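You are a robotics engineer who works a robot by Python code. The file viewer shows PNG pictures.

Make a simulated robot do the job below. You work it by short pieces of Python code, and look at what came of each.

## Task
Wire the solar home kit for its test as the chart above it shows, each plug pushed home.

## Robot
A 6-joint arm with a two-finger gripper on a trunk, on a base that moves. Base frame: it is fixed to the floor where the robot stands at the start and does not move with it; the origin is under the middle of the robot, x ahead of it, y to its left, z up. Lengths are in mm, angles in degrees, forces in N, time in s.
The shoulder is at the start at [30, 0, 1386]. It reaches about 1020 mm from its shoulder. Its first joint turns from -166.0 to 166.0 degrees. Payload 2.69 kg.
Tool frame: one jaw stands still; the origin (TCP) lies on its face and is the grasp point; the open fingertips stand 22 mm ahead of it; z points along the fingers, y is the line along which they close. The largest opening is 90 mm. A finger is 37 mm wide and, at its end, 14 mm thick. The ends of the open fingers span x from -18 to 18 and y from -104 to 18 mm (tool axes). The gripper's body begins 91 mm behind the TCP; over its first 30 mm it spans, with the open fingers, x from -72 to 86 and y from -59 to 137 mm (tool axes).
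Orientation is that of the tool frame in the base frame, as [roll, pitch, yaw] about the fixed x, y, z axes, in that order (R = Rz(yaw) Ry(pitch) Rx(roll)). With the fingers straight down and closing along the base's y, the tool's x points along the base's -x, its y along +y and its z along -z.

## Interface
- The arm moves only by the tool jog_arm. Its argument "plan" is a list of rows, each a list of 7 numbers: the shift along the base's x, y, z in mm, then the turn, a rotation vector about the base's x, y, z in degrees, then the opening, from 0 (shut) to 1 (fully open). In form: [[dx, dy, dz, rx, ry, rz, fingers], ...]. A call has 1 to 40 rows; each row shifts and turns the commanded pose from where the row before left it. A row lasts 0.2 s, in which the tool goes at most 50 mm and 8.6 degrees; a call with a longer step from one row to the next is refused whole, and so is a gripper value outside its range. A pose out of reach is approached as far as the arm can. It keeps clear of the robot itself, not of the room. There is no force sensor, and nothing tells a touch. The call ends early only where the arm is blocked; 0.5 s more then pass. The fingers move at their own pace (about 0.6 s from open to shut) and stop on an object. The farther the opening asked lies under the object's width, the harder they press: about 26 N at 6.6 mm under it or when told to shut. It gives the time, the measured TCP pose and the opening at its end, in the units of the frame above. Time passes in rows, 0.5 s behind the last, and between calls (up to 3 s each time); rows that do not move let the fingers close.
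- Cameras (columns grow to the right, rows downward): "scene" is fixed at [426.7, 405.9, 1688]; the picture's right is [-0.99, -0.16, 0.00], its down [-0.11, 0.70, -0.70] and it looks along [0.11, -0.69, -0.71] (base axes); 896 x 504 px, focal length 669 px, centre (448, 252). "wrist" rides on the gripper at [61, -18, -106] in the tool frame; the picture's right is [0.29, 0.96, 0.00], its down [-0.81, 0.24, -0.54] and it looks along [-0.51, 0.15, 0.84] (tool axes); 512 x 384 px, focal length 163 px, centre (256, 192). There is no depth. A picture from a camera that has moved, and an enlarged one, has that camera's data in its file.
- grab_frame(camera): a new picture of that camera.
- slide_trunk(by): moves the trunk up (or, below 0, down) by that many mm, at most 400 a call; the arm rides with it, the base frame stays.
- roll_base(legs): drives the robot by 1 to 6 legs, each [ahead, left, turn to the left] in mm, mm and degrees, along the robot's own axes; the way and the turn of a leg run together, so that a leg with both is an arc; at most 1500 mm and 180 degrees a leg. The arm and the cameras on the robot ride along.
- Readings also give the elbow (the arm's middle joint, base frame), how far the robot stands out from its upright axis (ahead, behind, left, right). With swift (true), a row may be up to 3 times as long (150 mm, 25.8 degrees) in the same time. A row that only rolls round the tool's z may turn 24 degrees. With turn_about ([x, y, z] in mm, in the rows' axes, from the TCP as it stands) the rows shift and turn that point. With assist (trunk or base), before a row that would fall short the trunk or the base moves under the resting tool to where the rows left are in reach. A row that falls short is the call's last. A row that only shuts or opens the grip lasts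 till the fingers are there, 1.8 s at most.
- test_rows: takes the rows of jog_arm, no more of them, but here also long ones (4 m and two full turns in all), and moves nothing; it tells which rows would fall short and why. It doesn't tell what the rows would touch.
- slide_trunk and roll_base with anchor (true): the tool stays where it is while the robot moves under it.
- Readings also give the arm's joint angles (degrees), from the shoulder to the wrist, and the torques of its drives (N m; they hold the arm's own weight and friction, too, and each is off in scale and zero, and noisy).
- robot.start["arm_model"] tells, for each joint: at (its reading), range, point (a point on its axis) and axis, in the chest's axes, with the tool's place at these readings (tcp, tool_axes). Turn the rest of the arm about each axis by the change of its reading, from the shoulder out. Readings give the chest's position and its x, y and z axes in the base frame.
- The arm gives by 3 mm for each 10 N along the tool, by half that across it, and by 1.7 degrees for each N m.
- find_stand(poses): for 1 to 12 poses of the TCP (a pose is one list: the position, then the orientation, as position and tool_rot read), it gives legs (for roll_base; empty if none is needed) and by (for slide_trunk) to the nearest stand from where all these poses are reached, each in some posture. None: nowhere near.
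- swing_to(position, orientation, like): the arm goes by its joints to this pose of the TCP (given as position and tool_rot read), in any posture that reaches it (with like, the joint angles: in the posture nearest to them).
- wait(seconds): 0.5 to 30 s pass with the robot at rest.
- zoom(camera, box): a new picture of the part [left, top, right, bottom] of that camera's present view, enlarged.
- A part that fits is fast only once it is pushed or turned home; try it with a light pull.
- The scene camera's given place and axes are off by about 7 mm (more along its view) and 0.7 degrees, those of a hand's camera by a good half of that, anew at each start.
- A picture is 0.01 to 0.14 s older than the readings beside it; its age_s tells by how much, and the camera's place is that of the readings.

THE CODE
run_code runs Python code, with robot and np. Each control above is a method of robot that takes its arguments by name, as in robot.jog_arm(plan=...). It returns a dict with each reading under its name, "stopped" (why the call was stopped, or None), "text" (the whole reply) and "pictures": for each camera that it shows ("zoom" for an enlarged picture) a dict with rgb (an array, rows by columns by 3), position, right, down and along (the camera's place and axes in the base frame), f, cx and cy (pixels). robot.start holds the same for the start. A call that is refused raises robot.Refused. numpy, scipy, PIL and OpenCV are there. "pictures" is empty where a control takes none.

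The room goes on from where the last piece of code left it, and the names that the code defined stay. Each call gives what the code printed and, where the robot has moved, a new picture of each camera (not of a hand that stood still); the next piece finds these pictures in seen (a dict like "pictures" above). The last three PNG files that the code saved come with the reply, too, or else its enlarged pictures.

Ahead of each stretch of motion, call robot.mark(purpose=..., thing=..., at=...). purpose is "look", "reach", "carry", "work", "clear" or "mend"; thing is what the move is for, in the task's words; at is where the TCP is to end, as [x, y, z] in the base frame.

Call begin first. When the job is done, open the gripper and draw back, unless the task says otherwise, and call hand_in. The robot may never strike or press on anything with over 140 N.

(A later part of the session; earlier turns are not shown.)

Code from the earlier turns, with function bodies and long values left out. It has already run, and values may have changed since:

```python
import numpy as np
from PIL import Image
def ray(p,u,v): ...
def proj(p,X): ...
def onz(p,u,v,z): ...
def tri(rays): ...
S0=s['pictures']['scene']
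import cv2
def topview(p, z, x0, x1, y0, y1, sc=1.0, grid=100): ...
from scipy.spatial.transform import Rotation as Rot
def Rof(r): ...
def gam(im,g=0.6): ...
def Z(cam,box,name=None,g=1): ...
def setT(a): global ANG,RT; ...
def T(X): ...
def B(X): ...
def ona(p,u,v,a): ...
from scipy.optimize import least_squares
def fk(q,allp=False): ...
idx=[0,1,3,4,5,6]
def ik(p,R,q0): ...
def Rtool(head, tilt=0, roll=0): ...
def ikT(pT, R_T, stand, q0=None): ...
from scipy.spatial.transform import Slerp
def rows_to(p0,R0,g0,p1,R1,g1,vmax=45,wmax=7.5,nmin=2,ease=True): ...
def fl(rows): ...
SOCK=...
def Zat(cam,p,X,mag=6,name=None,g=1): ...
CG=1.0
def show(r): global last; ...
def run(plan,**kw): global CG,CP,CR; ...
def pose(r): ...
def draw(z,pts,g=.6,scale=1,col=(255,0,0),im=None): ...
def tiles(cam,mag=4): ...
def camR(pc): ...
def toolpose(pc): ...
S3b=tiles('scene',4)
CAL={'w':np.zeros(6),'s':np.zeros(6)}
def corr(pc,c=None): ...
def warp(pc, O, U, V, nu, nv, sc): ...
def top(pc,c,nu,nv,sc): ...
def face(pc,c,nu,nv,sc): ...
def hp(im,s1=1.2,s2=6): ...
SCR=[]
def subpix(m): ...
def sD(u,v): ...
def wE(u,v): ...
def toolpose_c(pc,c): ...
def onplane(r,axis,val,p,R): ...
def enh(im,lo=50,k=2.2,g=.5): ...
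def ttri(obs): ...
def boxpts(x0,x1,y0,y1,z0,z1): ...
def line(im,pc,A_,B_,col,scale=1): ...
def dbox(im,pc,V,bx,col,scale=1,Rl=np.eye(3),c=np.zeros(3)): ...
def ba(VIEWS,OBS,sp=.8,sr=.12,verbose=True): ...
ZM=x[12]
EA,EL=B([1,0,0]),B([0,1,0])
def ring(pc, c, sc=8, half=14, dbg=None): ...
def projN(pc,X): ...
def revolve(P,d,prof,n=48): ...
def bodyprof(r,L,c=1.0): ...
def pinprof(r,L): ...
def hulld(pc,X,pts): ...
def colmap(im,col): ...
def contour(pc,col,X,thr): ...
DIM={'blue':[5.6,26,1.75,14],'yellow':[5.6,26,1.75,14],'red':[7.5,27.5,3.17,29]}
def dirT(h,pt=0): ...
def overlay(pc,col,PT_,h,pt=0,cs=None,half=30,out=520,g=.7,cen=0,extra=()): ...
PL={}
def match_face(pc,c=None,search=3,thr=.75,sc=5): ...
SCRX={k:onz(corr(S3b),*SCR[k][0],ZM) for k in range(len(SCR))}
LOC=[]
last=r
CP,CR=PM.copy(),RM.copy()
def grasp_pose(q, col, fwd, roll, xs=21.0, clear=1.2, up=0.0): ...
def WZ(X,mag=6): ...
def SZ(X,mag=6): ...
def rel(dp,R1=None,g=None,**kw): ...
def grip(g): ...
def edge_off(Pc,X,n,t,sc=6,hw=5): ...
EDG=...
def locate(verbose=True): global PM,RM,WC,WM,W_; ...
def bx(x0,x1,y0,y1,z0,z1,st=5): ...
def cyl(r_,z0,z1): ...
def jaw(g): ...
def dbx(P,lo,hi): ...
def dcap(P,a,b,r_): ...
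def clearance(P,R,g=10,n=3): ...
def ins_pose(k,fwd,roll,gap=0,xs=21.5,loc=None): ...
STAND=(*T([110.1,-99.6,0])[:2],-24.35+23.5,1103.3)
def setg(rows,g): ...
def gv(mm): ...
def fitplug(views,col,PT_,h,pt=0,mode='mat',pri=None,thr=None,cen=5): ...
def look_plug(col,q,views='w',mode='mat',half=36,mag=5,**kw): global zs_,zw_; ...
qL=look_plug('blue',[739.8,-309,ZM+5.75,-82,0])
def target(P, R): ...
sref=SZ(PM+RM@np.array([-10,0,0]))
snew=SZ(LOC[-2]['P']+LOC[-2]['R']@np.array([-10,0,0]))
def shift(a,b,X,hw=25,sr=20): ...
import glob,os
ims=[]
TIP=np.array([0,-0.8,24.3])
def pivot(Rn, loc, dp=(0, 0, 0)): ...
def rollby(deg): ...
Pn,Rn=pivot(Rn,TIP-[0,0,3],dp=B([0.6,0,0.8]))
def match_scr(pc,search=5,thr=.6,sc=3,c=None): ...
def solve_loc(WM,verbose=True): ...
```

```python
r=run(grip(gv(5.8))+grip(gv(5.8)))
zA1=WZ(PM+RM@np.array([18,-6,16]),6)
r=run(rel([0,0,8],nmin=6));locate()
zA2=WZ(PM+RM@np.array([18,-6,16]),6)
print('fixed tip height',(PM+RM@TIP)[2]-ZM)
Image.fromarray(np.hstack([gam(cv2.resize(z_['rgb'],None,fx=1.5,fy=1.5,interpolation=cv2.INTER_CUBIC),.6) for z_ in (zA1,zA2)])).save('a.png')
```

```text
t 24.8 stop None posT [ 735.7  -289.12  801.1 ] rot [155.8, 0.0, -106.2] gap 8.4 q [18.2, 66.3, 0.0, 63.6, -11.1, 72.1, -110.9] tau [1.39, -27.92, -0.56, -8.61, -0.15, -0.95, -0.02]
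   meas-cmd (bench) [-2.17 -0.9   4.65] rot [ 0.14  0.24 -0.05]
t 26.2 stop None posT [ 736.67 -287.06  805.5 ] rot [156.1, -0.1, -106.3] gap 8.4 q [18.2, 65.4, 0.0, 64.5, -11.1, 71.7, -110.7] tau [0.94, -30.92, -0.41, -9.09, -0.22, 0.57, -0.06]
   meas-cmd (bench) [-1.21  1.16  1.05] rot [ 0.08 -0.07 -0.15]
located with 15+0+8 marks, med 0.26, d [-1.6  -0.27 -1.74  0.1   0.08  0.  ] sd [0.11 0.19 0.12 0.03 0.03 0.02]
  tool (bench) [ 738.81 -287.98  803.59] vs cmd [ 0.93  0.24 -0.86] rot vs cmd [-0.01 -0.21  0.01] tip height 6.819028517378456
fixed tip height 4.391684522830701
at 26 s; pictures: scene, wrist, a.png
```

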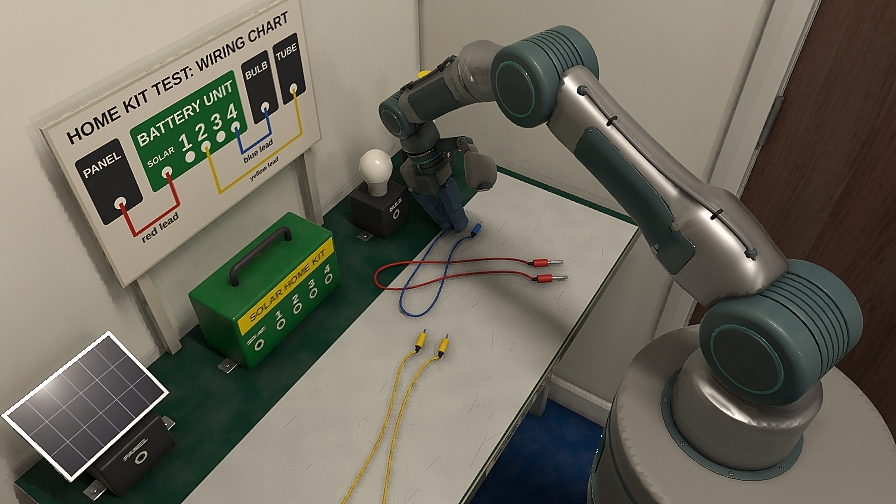

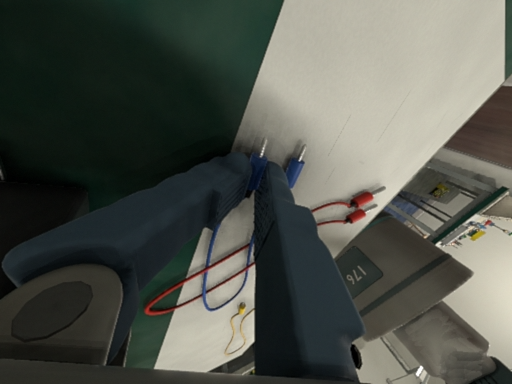

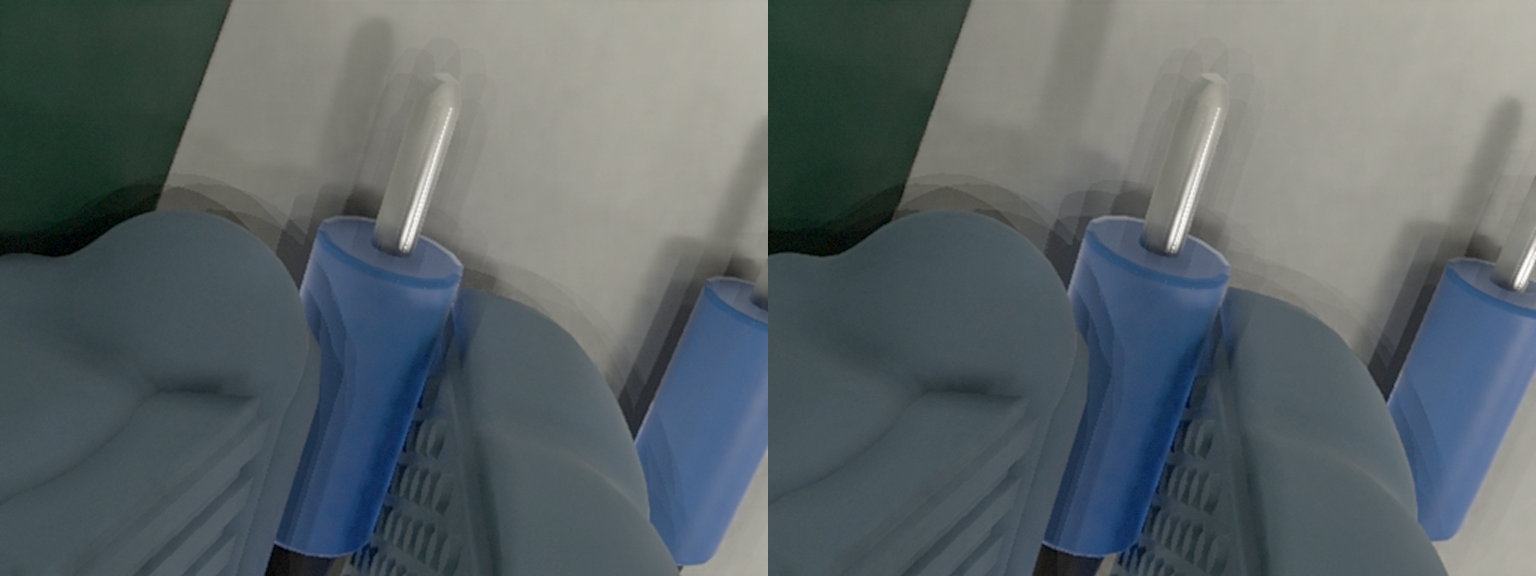

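```python
from scipy.interpolate import CubicSpline
from scipy.spatial.transform import RotationSpline
def path(ways,loc=np.zeros(3),g=None,vmax=40,wmax=7,nmin=3,gat=None):
    # ways: (P,R) TCP poses after the present command; smooth path of the tool point loc
    Ps=[CP]+[w[0] for w in ways];Rs=[CR]+[w[1] for w in ways]
    X=np.array([p_+R_@loc for p_,R_ in zip(Ps,Rs)]);Rr=Rot.from_matrix(np.array(Rs))
    seg=np.array([max(np.linalg.norm(X[i+1]-X[i])/vmax,np.degrees((Rr[i+1]*Rr[i].inv()).magnitude())/wmax,.8) for i in range(len(ways))])
    t=np.r_[0,np.cumsum(seg)]
    from scipy.interpolate import PchipInterpolator
    cs=PchipInterpolator(t,X);sl=Slerp(t,Rr)
    n=max(nmin,int(np.ceil(t[-1]))+2)
    while True:
        w=np.minimum(1,np.minimum(np.arange(n)+.7,n-np.arange(n)-.3)/3);u=np.r_[0,np.cumsum(w)]/w.sum()*t[-1];u[-1]=t[-1]
        Rm=sl(u);Pm=cs(u)-Rm.apply(loc)
        dP=np.diff(Pm,axis=0);dR=(Rm[1:]*Rm[:-1].inv()).as_rotvec(degrees=True)
        if np.linalg.norm(dP,axis=1).max()<=min(49,vmax*1.2) and np.linalg.norm(dR,axis=1).max()<=min(8.5,wmax*1.2): break
        n+=1
    gs=[CG if g is None or (gat is not None and i<gat) else g for i in range(n)]
    return [[*dP[i],*dR[i],gs[i]] for i in range(n)]
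def check(plan,g=9):
    P,R=CP.copy(),CR.copy();worst=[];low=1e9
    for row in plan:
        P=P+np.array(row[:3]);R=Rot.from_rotvec(row[3:6],degrees=True).as_matrix()@R
        worst.append(clearance(P,R,max(g,row[6]*91.5),1)[0])
    print(len(plan),'rows; clearance',[w[0] for w in worst],min(worst));print(robot.test_rows(plan=fl(plan[:40]))['text'])
def plugpose(shT,head,roll,fwd,loc,tilt=0):
    R=RT@Rtool(head if fwd else head+180,tilt,roll);return B(shT)-R@loc,R
HL=np.array([22.0,-6.5,15.8])
pre=SOCK['bulb']-[14+22,0,0]
ways=[plugpose([738,-308,ZM+32],-78,24,1,HL),plugpose([745,-265,ZM+46],-30,26,1,HL),plugpose(pre,0,29,1,HL)]
ways=[target(*w) for w in ways]
plan=path(ways,HL,vmax=25,wmax=6);check(plan)
```

```text
16 rows; clearance [4.0, 13.0, 15.0, 17.0, 16.1, 19.9, 25.0, 14.1, 4.4, 1.5, 4.7, 6.3, 4.3, 8.6, 15.2, 18.5] (1.5, 'cam', 'bulb')
every row is in reach
at 26 s; pictures: scene, wrist
```

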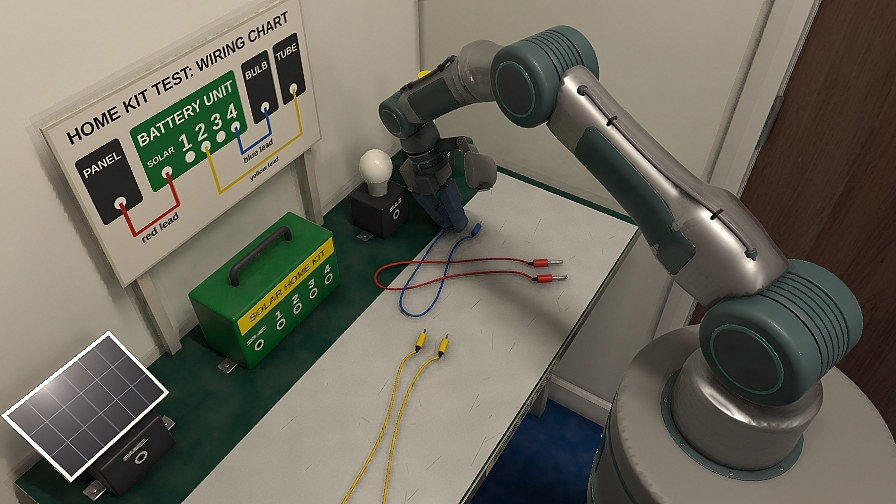

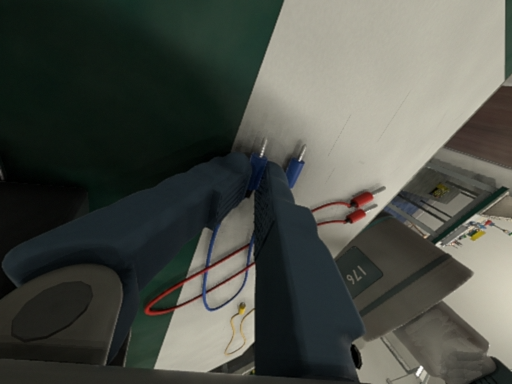

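```python
ways=[plugpose([735,-306,ZM+32],-76,24,1,HL),plugpose([735,-262,ZM+46],-30,27,1,HL),plugpose([760,-224,ZM+42],-2,29,1,HL),plugpose(pre,0,29,1,HL)]
ways=[target(*w) for w in ways]
plan=path(ways,HL,vmax=25,wmax=6);check(plan)
robot.mark(purpose='carry',thing='blue lead plug to the BULB socket',at=[float(v) for v in ways[-1][0]])
r=run(plan);locate()
def inhand(col,loc,fwd,views='ws',**kw):
    d=T(RM@np.array([1 if fwd else -1,0,0.]))
    q0=[*T(PM+RM@loc),np.degrees(np.arctan2(d[1],d[0])),np.degrees(np.arcsin(d[2]))]
    return q0
q0=inhand('blue',HL,1);print(q0)
zw_=WZ(B(q0[:3]),6);zs_=SZ(B(q0[:3]))
Image.fromarray(np.hstack([overlay(v,'blue',q0[:3],q0[3],q0[4],None,half=hh,out=700,cen=cc,extra=[B(SOCK['bulb'])],g=.55) for v,hh,cc in ((zs_,45,10),(zw_,24,0))])).save('a.png')
```

```text
17 rows; clearance [4.4, 14.2, 17.7, 19.1, 19.2, 25.2, 25.1, 14.8, 9.3, 11.4, 20.2, 27.3, 30.3, 33.5, 28.3, 20.7, 18.5] (4.4, 'jaw', 'bulbbox')
every row is in reach
t 30.2 stop None posT [ 772.25 -220.45  835.5 ] rot [150.6, -0.1, -23.8] gap 8.4 q [4.6, 52.2, 0.0, 90.5, -44.9, 43.6, -150.1] tau [0.99, -27.88, -0.26, -8.32, -0.45, 0.29, -0.08]
   meas-cmd (bench) [-1.38  0.54  1.01] rot [-0.19 -0.14 -0.29]
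located with 6+0+11 marks, med 0.12, d [ 1.62 -0.55 -0.31  0.07  0.1  -0.04] sd [0.47 0.23 0.2  0.05 0.08 0.03]
  tool (bench) [ 774.69 -219.86  834.6 ] vs cmd [1.06 1.13 0.11] rot vs cmd [ 0.07 -0.06 -0.23] tip height 38.7502435518594
[np.float64(796.6875477082654), np.float64(-221.96415168020803), np.float64(817.6424219817652), np.float64(-0.23660333368495226), np.float64(0.023209852572739952)]
at 30 s; pictures: scene, wrist, a.png
```

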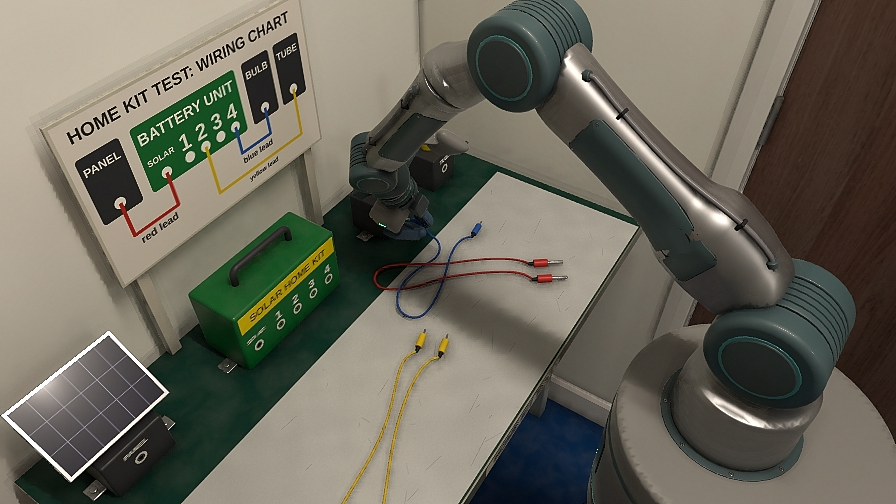

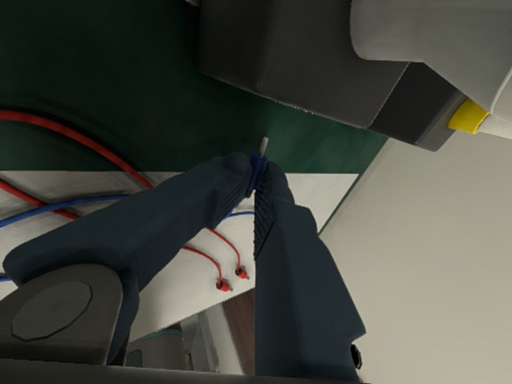

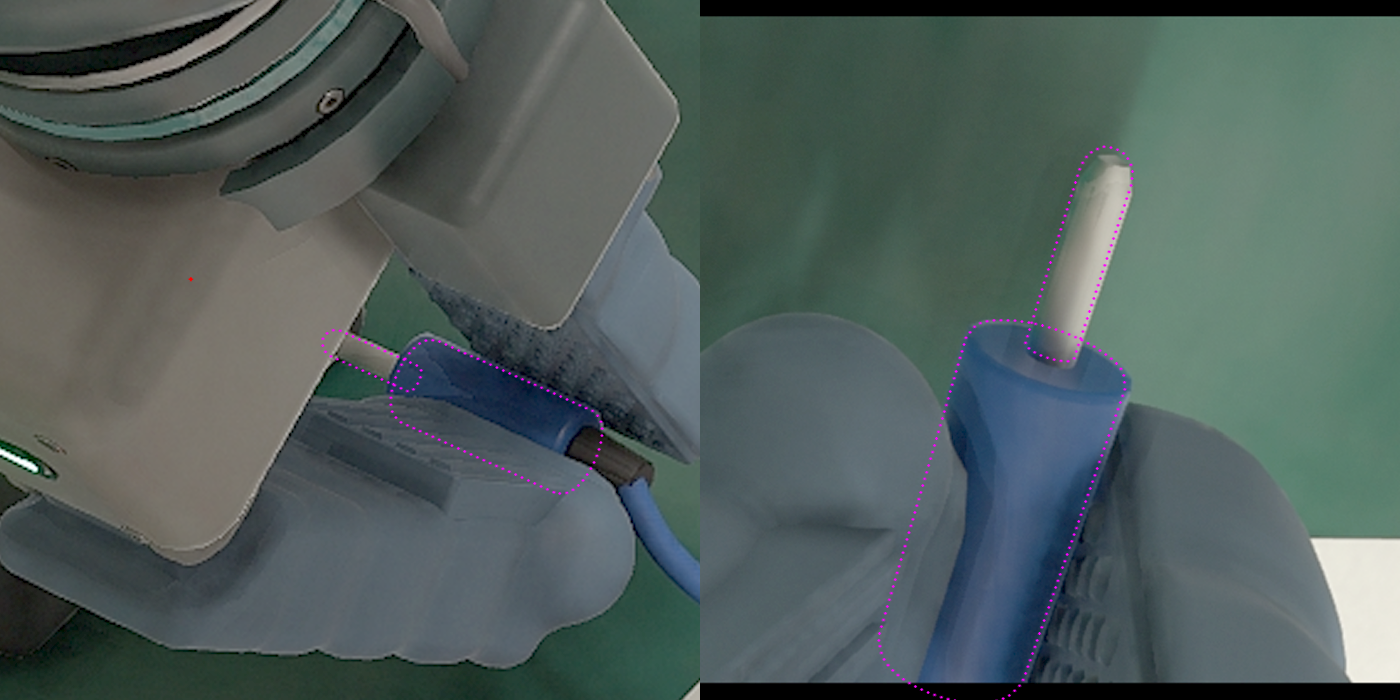

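```python
def aim(k,gap,loc,dz=0,dl=0):
    # shift of the command that puts the held plug's shoulder 'gap' before socket k
    return B(SOCK[k]+[-gap,dl,dz])-(PM+RM@loc)
HL=np.array([22.1,-6.5,15.55])
def plugview(loc,fwd,col,k,half=(30,24),name='a.png'):
    global zw_,zs_
    q0=inhand(col,loc,fwd);print('shoulder vs socket',np.array(q0[:3])-SOCK[k],'head,pitch',np.round(q0[3:],2))
    zw_=WZ(B(q0[:3])-EA*4,6);zs_=SZ(B(q0[:3]))
    Image.fromarray(np.hstack([overlay(v,col,q0[:3],q0[3],q0[4],None,half=hh,out=700,cen=-3,extra=[B(SOCK[k])],g=.55) for v,hh in zip((zs_,zw_),half)])).save(name)
d1=aim('bulb',17,HL);d2=aim('bulb',11.3,HL)
Rn=Rot.from_rotvec([0,0,0.2],degrees=True).as_matrix()@CR
robot.mark(purpose='work',thing='blue lead plug into the BULB socket',at=[float(v) for v in PM+aim('bulb',0,HL)])
Pn,Rn=pivot(Rn,HL,d1)
plan=rows_to(CP,CR,CG,Pn,Rn,CG,nmin=4)+rows_to(Pn,Rn,CG,Pn+d2-d1,Rn,CG,nmin=4,ease=False)
r=run(plan);locate();plugview(HL,1,'blue','bulb')
```

```text
t 32.8 stop None posT [ 796.98 -221.15  834.4 ] rot [150.7, 0.0, -23.2] gap 8.4 q [4.5, 54.8, 0.0, 84.9, -42.9, 45.6, -153.4] tau [2.55, -28.36, -0.79, -8.7, -0.64, 0.0, -0.08]
   meas-cmd (bench) [-1.11  0.8   1.12] rot [-0.09 -0.04  0.11]
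located with 6+0+9 marks, med 0.16, d [ 1.56 -0.79 -0.54 -0.01 -0.01  0.04] sd [0.47 0.21 0.22 0.04 0.08 0.03]
  tool (bench) [ 799.29 -221.26  832.86] vs cmd [ 1.2   0.69 -0.42] rot vs cmd [ 0.09 -0.06  0.09] tip height 37.007985560420025
shoulder vs socket [-11.15  -0.31  -0.53] head,pitch [0.28 0.03]
at 33 s; pictures: scene, wrist, a.png
```

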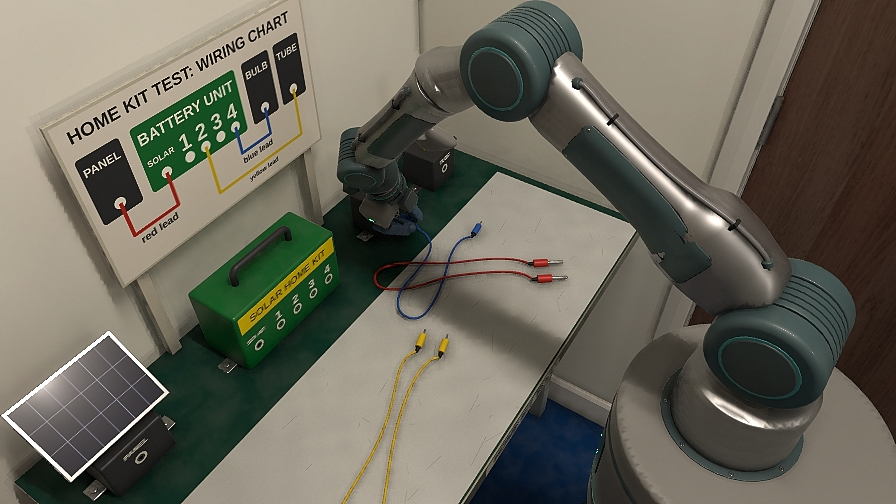

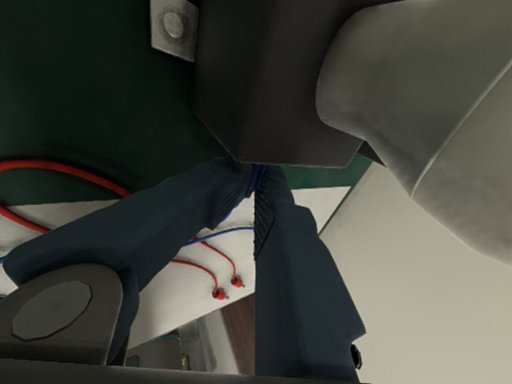

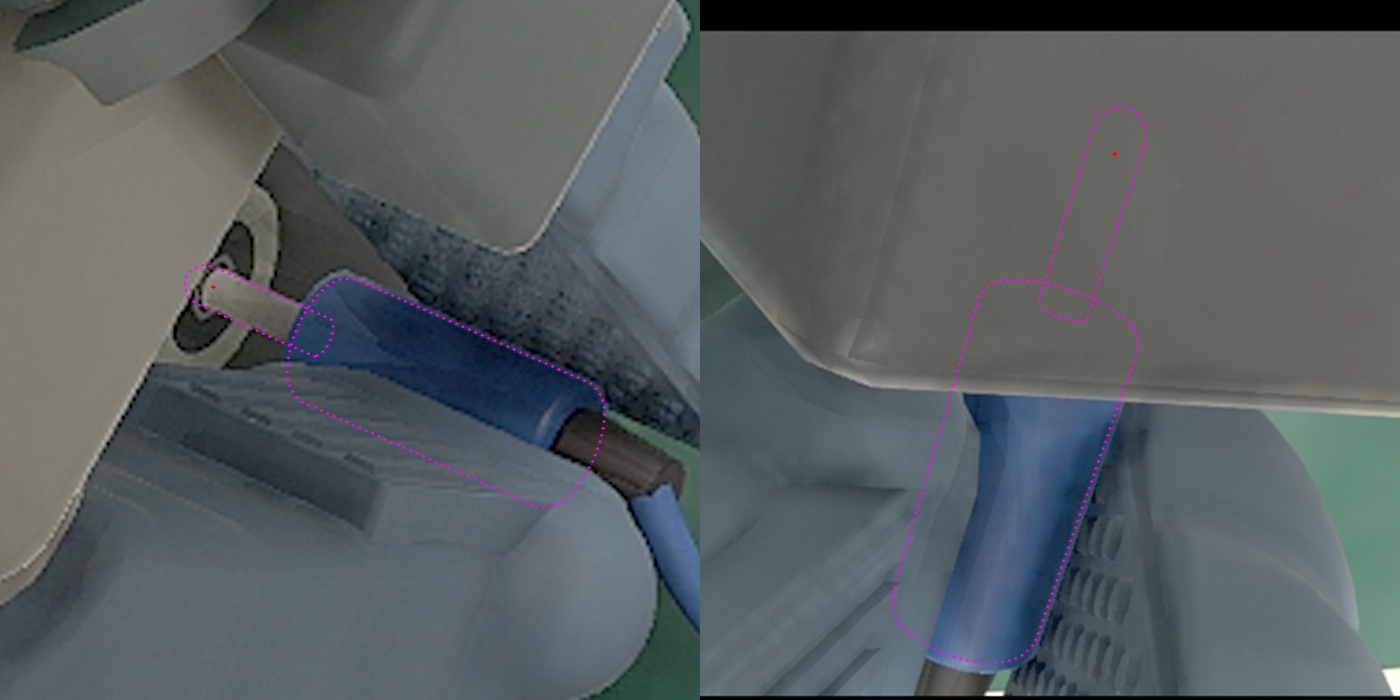

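```python
wref=zw_
def slip(wref,X):
    u,v=proj(wref,X);f=wref['f'];W,H=512,384
    # same box as the reference
    l=(256-wref['cx']*162.72/f);t=(192-wref['cy']*162.72/f)
    z=Z('wrist',[l,t,l+W*162.72/f,t+H*162.72/f]);return z
r=run(rel(B([7.1,0.15,0.3]),nmin=4,ease=False));locate();plugview(HL,1,'blue','bulb')
```

```text
t 33.9 stop None posT [ 801.97 -222.58  834.  ] rot [150.8, 0.0, -23.3] gap 8.4 q [4.5, 55.5, 0.0, 83.4, -42.2, 46.3, -154.4] tau [1.81, -28.81, -0.47, -10.58, -1.04, -0.68, -0.05]
   meas-cmd (bench) [-3.23 -0.78  0.42] rot [ 0.01 -0.04  0.01]
located with 6+0+7 marks, med 0.16, d [ 1.73 -0.7  -0.16 -0.05 -0.01 -0.05] sd [0.49 0.21 0.24 0.05 0.08 0.03]
  tool (bench) [ 804.54 -221.67  832.89] vs cmd [-0.66  0.13 -0.69] rot vs cmd [0.2  0.01 0.1 ] tip height 37.015563950125056
shoulder vs socket [-5.93 -0.69 -0.53] head,pitch [ 0.29 -0.04]
at 34 s; pictures: scene, wrist, a.png
```

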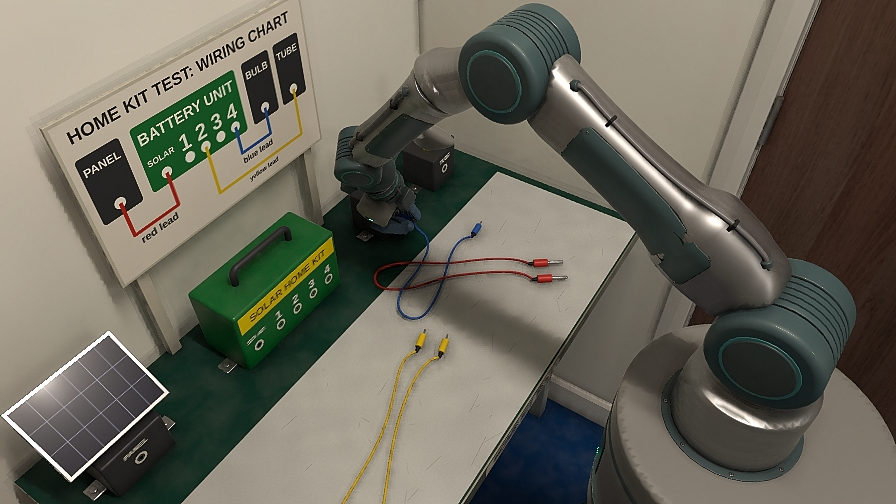

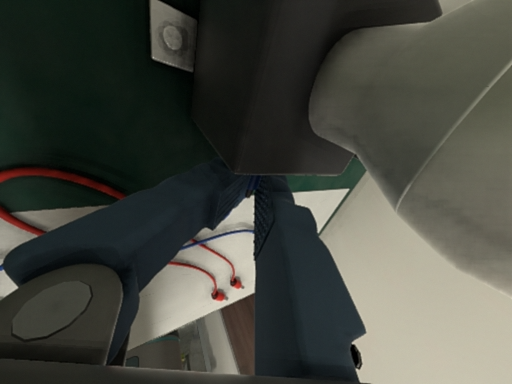

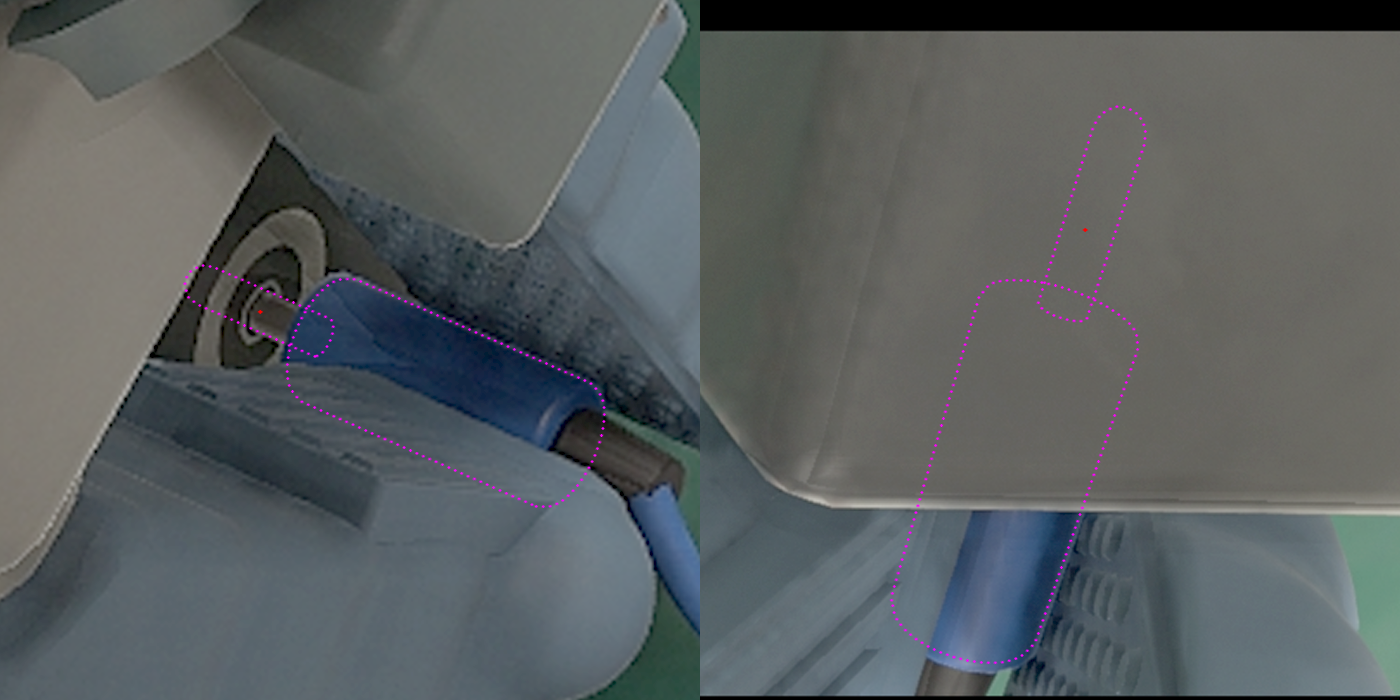

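```python
r=run(rel(B([6.2,0.3,0.3]),nmin=4,ease=False));locate();plugview(HL,1,'blue','bulb')
```

```text
t 35.1 stop None posT [ 807.24 -221.92  833.8 ] rot [150.8, 0.4, -23.4] gap 8.4 q [4.5, 56.2, 0.0, 81.8, -41.4, 47.3, -155.4] tau [1.57, -31.15, -0.9, -12.41, -1.58, -1.71, 0.0]
   meas-cmd (bench) [-4.16 -0.42 -0.08] rot [ 0.01  0.36 -0.09]
located with 6+0+5 marks, med 0.15, d [ 1.26 -1.09  0.89  0.04  0.   -0.1 ] sd [0.48 0.24 0.25 0.05 0.08 0.03]
  tool (bench) [ 809.09 -221.67  833.14] vs cmd [-2.31 -0.17 -0.74] rot vs cmd [0.15 0.42 0.07] tip height 37.27302541056383
shoulder vs socket [-1.5  -0.71 -0.44] head,pitch [ 0.26 -0.46]
at 35 s; pictures: scene, wrist, a.png
```

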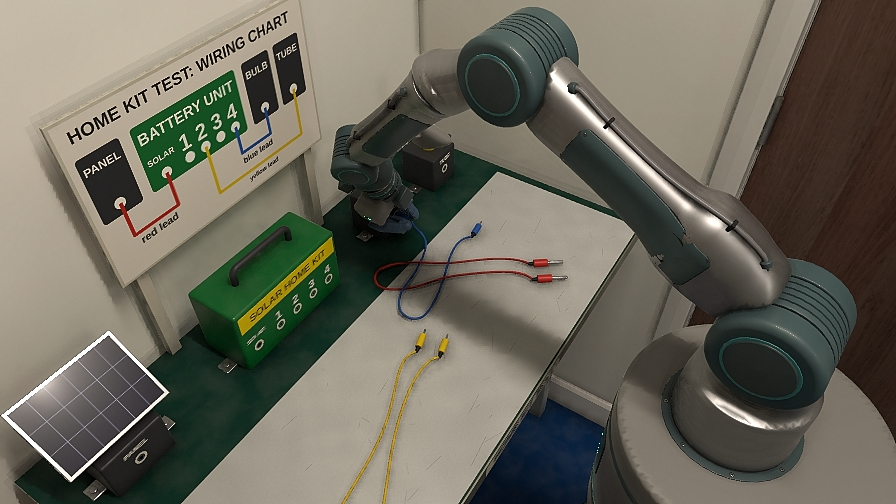

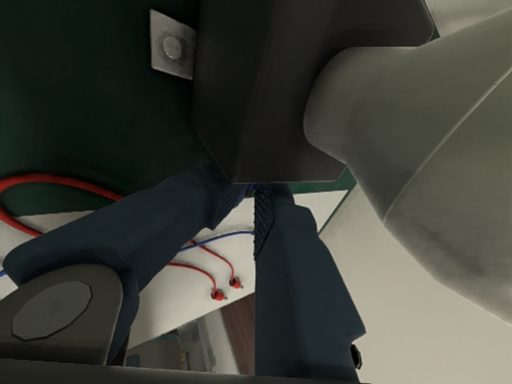

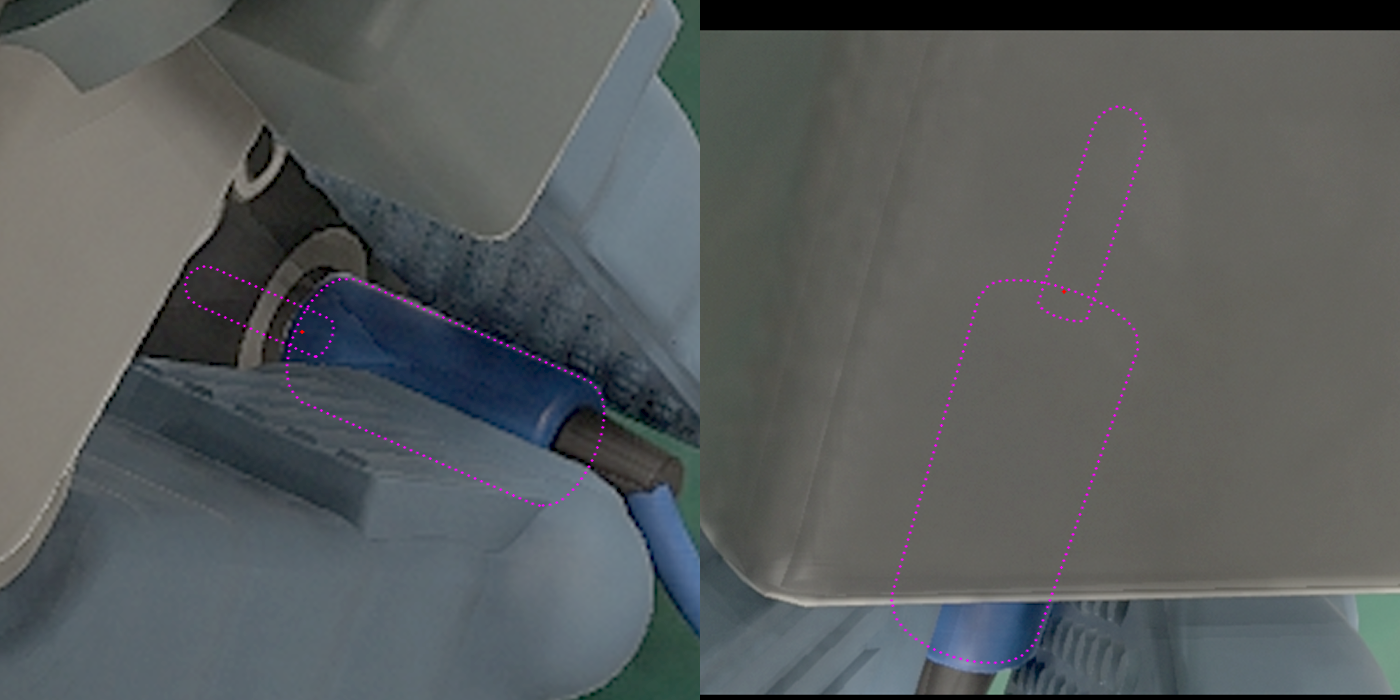

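```python
r=run(rel(B([3.2,0.2,0.2]),nmin=3,ease=False));locate();plugview(HL,1,'blue','bulb')
```

```text
t 35.8 stop None posT [ 808.29 -220.81  834.5 ] rot [150.8, 0.4, -23.5] gap 8.4 q [4.4, 56.5, 0.0, 81.2, -41.1, 47.7, -155.7] tau [0.66, -31.47, -0.37, -14.41, -1.64, -2.23, 0.0]
   meas-cmd (bench) [-6.31  0.49  0.42] rot [ 0.01  0.36 -0.19]
located with 6+0+6 marks, med 0.22, d [ 1.11  0.11 -1.41  0.06  0.05 -0.05] sd [0.48 0.24 0.24 0.05 0.08 0.03]
  tool (bench) [ 811.09 -221.65  833.21] vs cmd [-3.51 -0.35 -0.87] rot vs cmd [ 0.16  0.46 -0.02] tip height 37.33976417850215
shoulder vs socket [ 0.49 -0.72 -0.39] head,pitch [ 0.17 -0.49]
at 36 s; pictures: scene, wrist, a.png
```

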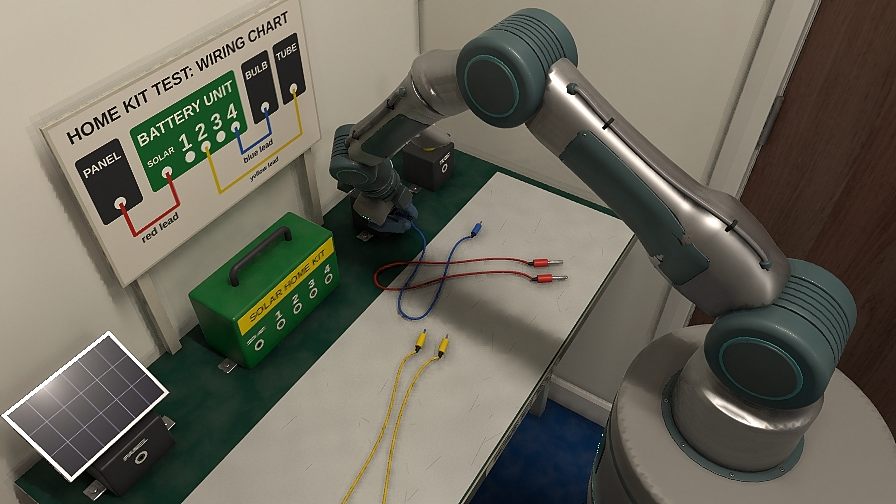

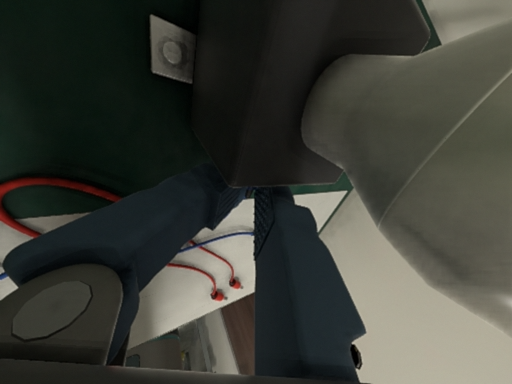

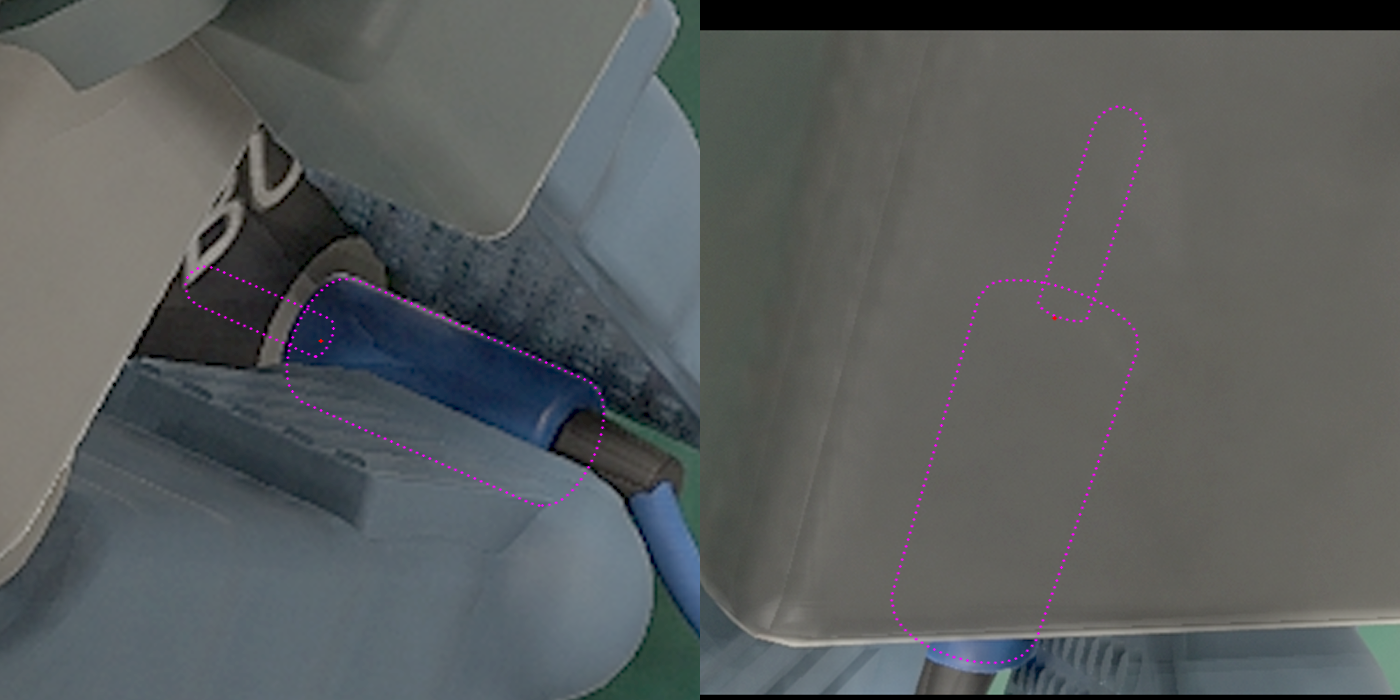

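```python
r=run(rel(B([1.5,0,0]),nmin=2,ease=False));locate();plugview(HL,1,'blue','bulb',name='b.png')
r=run(rel(B([-7.6,-0.7,-0.5]),nmin=4));locate();plugview(HL,1,'blue','bulb')
```

```text
t 36.5 stop None posT [ 808.79 -220.7   834.5 ] rot [150.8, 0.7, -23.5] gap 8.4 q [4.4, 56.7, 0.0, 80.7, -40.9, 48.1, -156.0] tau [0.53, -31.96, -0.61, -15.63, -1.85, -3.02, -0.05]
   meas-cmd (bench) [-7.31  0.6   0.42] rot [ 0.01  0.66 -0.19]
located with 6+0+6 marks, med 0.29, d [ 0.16 -0.73 -0.64  0.   -0.04  0.02] sd [0.47 0.24 0.24 0.05 0.07 0.03]
  tool (bench) [ 811.59 -221.66  833.31] vs cmd [-4.51 -0.37 -0.77] rot vs cmd [ 0.18  0.61 -0.14] tip height 37.44494376777311
shoulder vs socket [ 0.94 -0.78 -0.34] head,pitch [ 0.05 -0.65]
t 37.5 stop None posT [ 808.83 -220.79  834.2 ] rot [150.8, -0.1, -23.2] gap 8.0 q [4.5, 56.1, 0.0, 82.0, -41.8, 46.8, -155.0] tau [2.59, -28.03, -0.62, -7.22, -0.67, 0.67, -0.13]
   meas-cmd (bench) [0.33 1.2  0.62] rot [ 0.01 -0.14  0.11]
located with 6+0+7 marks, med 0.23, d [ 1.49 -1.59 -1.12 -0.03 -0.04 -0.05] sd [0.49 0.24 0.25 0.05 0.08 0.03]
  tool (bench) [ 811.64 -221.58  832.92] vs cmd [ 3.15  0.42 -0.66] rot vs cmd [ 0.15 -0.01  0.14] tip height 37.05486661895861
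shoulder vs socket [ 1.19 -0.6  -0.49] head,pitch [ 0.33 -0.02]
at 38 s; pictures: scene, wrist, b.png, a.png
```

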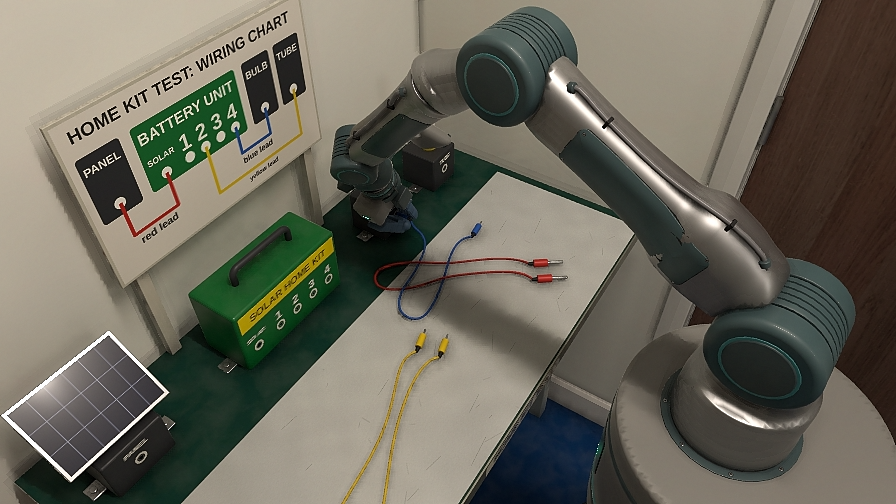

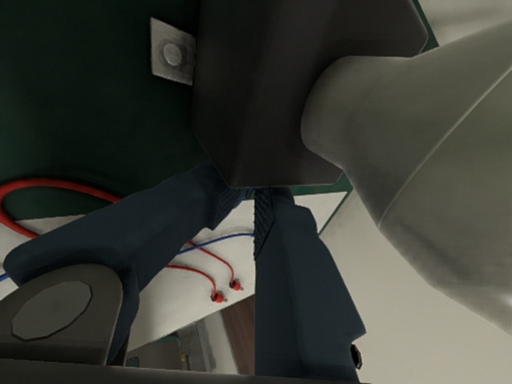

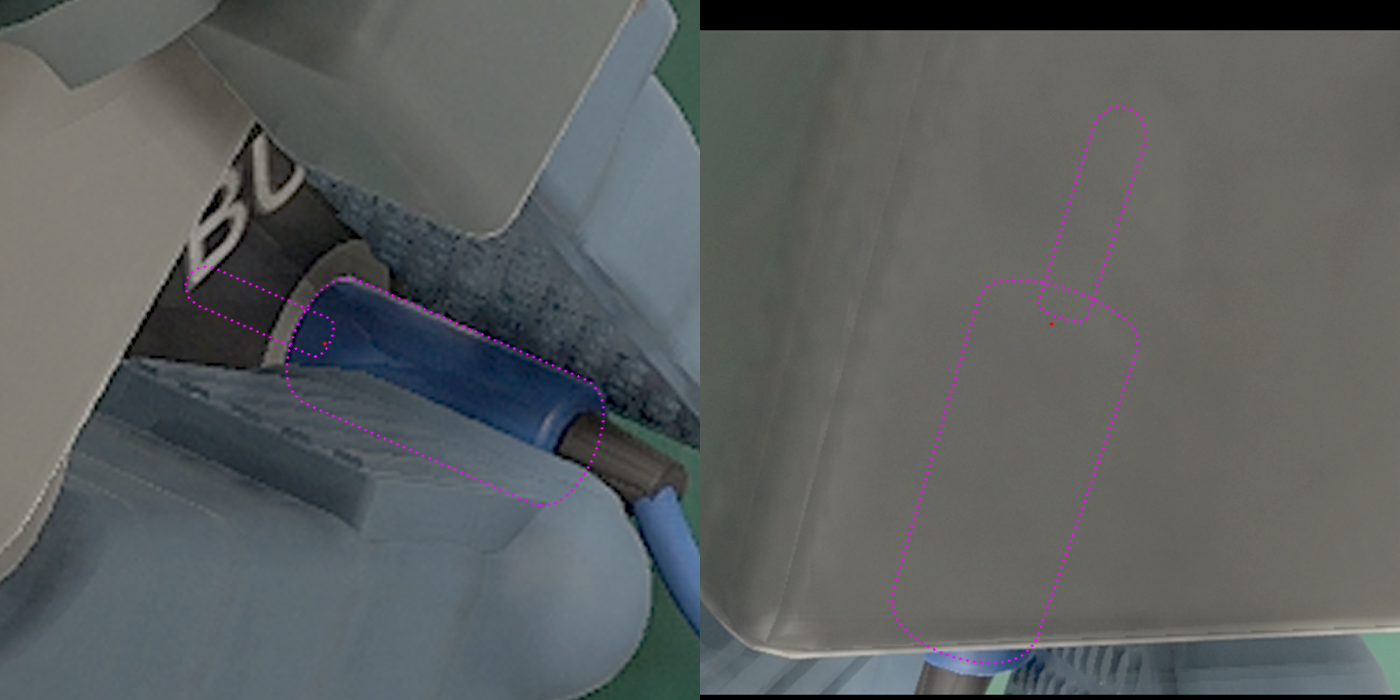

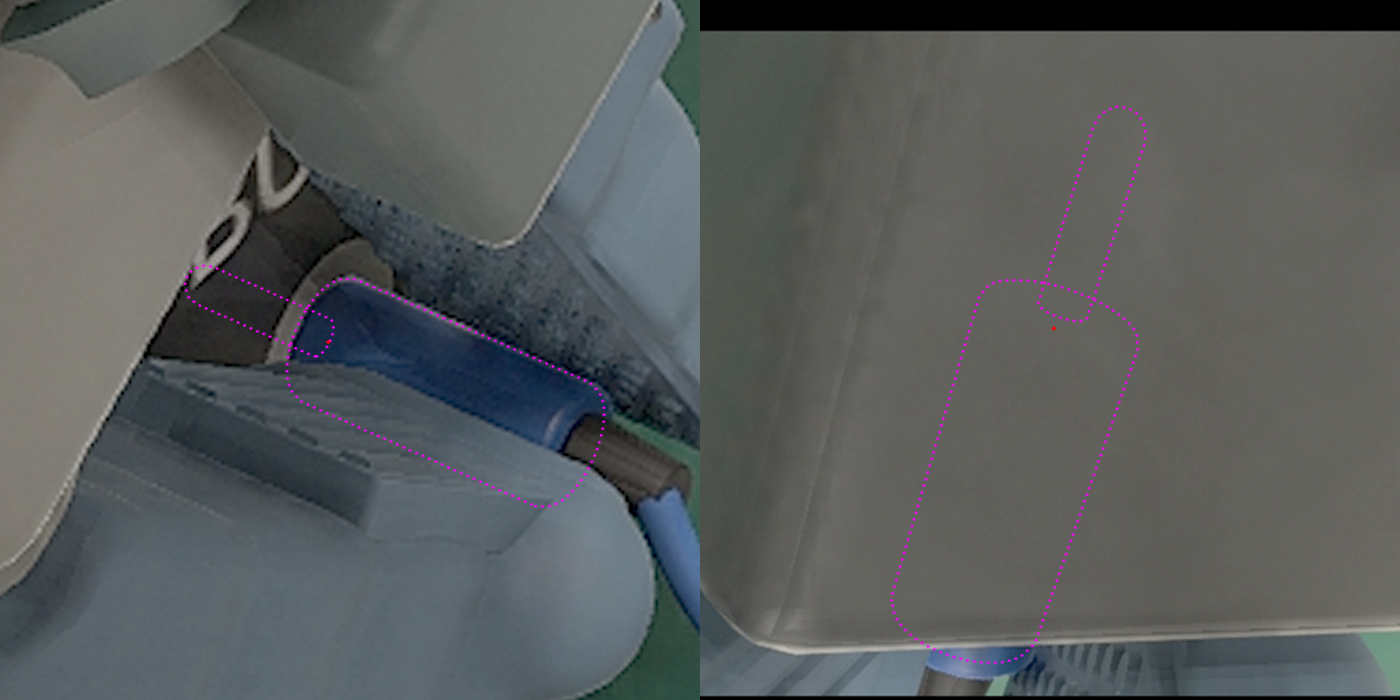

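```python
zs_=SZ(B(PL['bR'][:3]))
qR,cs=fitplug([zs_],'blue',[*PL['bR'][:2],ZM+5.75],-82.1);print(qR,PL['bR'])
Image.fromarray(overlay(zs_,'blue',qR[:3],qR[3],0,cs[0],half=50,out=700,cen=-15)).save('a.png')
def grasp_pose(q,col,fwd,roll,xs=21.5,clear=.7):
    # fixed tip (TIP) on the mat, fixed face 'clear' from the body
    r_=DIM[col][0];R=RT@Rtool(q[3] if fwd else q[3]+180,0,roll);ro=np.radians(roll)
    loc=np.array([xs if fwd else -xs,TIP[1]-(r_+clear),TIP[2]-(r_+(r_+clear)*np.sin(ro))/np.cos(ro)])
    return B([q[0],q[1],ZM+r_])-R@loc,R,loc
def ikpath(plan,q0=None):
    P,R=CP.copy(),CR.copy();q=np.array(last['joint angles'],float) if q0 is None else q0;out=[]
    for row in plan:
        P=P+np.array(row[:3]);R=Rot.from_rotvec(row[3:6],degrees=True).as_matrix()@R
        q,e=ikT(T(P),RT.T@R,STAND,q);out.append(np.r_[q[idx],e])
    out=np.array(out);print('min',out.min(0).round(),'max',out.max(0).round(),'step',abs(np.diff(out,axis=0)).max(0).round(),'end',out[-1].round());return out
OFF=np.array([1.1,0.6,-0.4])   # measured minus commanded in free air (bench)
def cmdpose(P,R): return P-B(OFF),R
Pg,Rg,loc=grasp_pose(qR,'blue',False,24);print(T(Pg),loc,clearance(Pg,Rg,13))
def tp(pT,head,roll): return B(pT),RT@Rtool(head,0,roll)
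w1=(CP+B([0,0,0])-CR[:,2]*28+CR[:,1]*1.5,CR)
ways=[w1,tp([745,-225,880],-12,20),tp([712,-255,885],-90,6),tp([700,-280,875],-180,8),cmdpose(Pg-Rg[:,2]*30,Rg),cmdpose(Pg-Rg[:,2]*18,Rg)]
plan=grip(gv(13.5))+path(ways,g=gv(13.5),vmax=35,wmax=7.8)
check(plan,13);o=ikpath(plan)
```

```text
[ 701.08 -314.66  782.38  -82.2     0.  ] [ 701.16 -313.62  782.91  -82.12    1.09    5.81   26.04]
[ 698.63 -293.3   799.16] [-21.5   -7.25  15.13] [(79.8, 'pod', 'tube'), (82.9, 'pod', 'bulb'), (83.9, 'pod', 'tubebox')]
39 rows; clearance [5.9, 4.7, 6.0, 30.0, 35.2, 32.9, 31.9, 37.1, 47.4, 58.0, 54.7, 54.5, 57.7, 61.6, 64.0, 67.3, 73.0, 80.5, 82.6, 85.9, 90.4, 96.1, 102.4, 108.6, 110.4, 110.6, 103.3, 99.0, 93.1, 84.8, 76.8, 71.6, 70.5, 73.8, 81.0, 87.7, 91.6, 88.8, 87.3] (4.7, 'fixed', 'bulbbox')
every row is in reach
min [   4.   43.   81.  -41.   16. -157.    0.] max [ 32.  57. 112.  74.  51. -12.   0.] step [ 3.  4.  5. 11.  3.  7.  0.] end [ 31.  45. 112.  74.  16. -21.   0.]
at 38 s; pictures: scene, wrist, a.png
```

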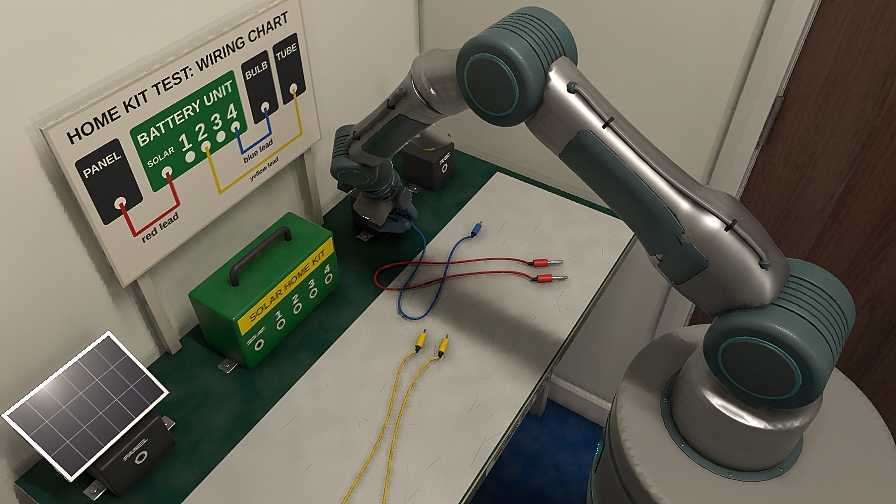

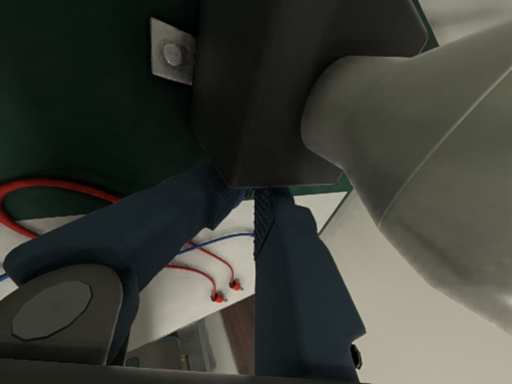

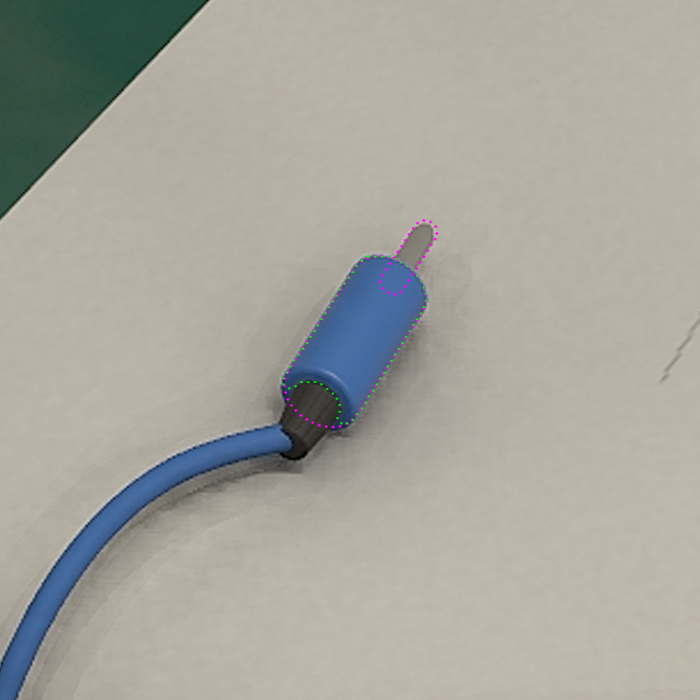

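```python
w1=(CP-CR[:,2]*30+CR[:,1]*1.5+B([-3,0,0]),CR)
robot.mark(purpose='clear',thing='blue lead plug in the BULB socket',at=[float(v) for v in w1[0]])
r=run(grip(gv(13.5))+path([w1],g=gv(13.5),vmax=25))
ways=[tp([745,-225,882],-12,20),tp([712,-255,885],-90,6),tp([700,-280,875],-180,8),cmdpose(Pg-Rg[:,2]*30,Rg),cmdpose(Pg-Rg[:,2]*18,Rg)]
plan=path(ways,vmax=35,wmax=7.8);print(len(plan))
robot.mark(purpose='reach',thing='second blue lead plug',at=[float(v) for v in Pg])
r=run(plan);locate()
qq=look_plug('blue',qR,views='w',half=32,mag=5)
def seated(k,col,name):
    z_=SZ(B(SOCK[k]-[12,0,0]));Image.fromarray(overlay(z_,col,SOCK[k],0,0,half=36,out=600,cen=-12,g=.6)).save(name)
seated('bulb','blue','b.png')
```

```text
t 39.3 stop None posT [ 805.47 -209.82  860.7 ] rot [150.8, -0.2, -23.2] gap 12.9 q [3.4, 52.8, 0.0, 83.9, -40.6, 48.3, -155.4] tau [1.47, -28.12, -0.72, -8.83, -0.62, 0.22, -0.15]
   meas-cmd (bench) [ 0.   -1.15  0.2 ] rot [ 0.01 -0.24  0.11]
38
t 47.6 stop None posT [ 687.97 -296.46  816.9 ] rot [155.9, -0.2, 74.3] gap 12.9 q [31.1, 44.5, 0.0, 112.4, 75.8, 15.8, -22.5] tau [1.41, -24.63, -0.52, -6.4, 0.04, 0.05, -0.13]
   meas-cmd (bench) [-2.3  -1.57  0.9 ] rot [ 0.21 -0.07 -0.  ]
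located with 2+2+15 marks, med 0.14, d [ 0.88  2.06  1.25  0.02 -0.   -0.07] sd [0.29 0.16 0.1  0.05 0.07 0.03]
  tool (bench) [ 691.52 -295.92  815.04] vs cmd [ 1.25 -1.03 -0.96] rot vs cmd [0.07 0.05 0.21] tip height 18.302769741184648
plug [ 701.07 -314.42  782.38  -82.22   -0.  ] in tool [-19.69  -6.97  32.61] [-1. -0. -0.]
at 48 s; pictures: scene, wrist, a.png, b.png
```

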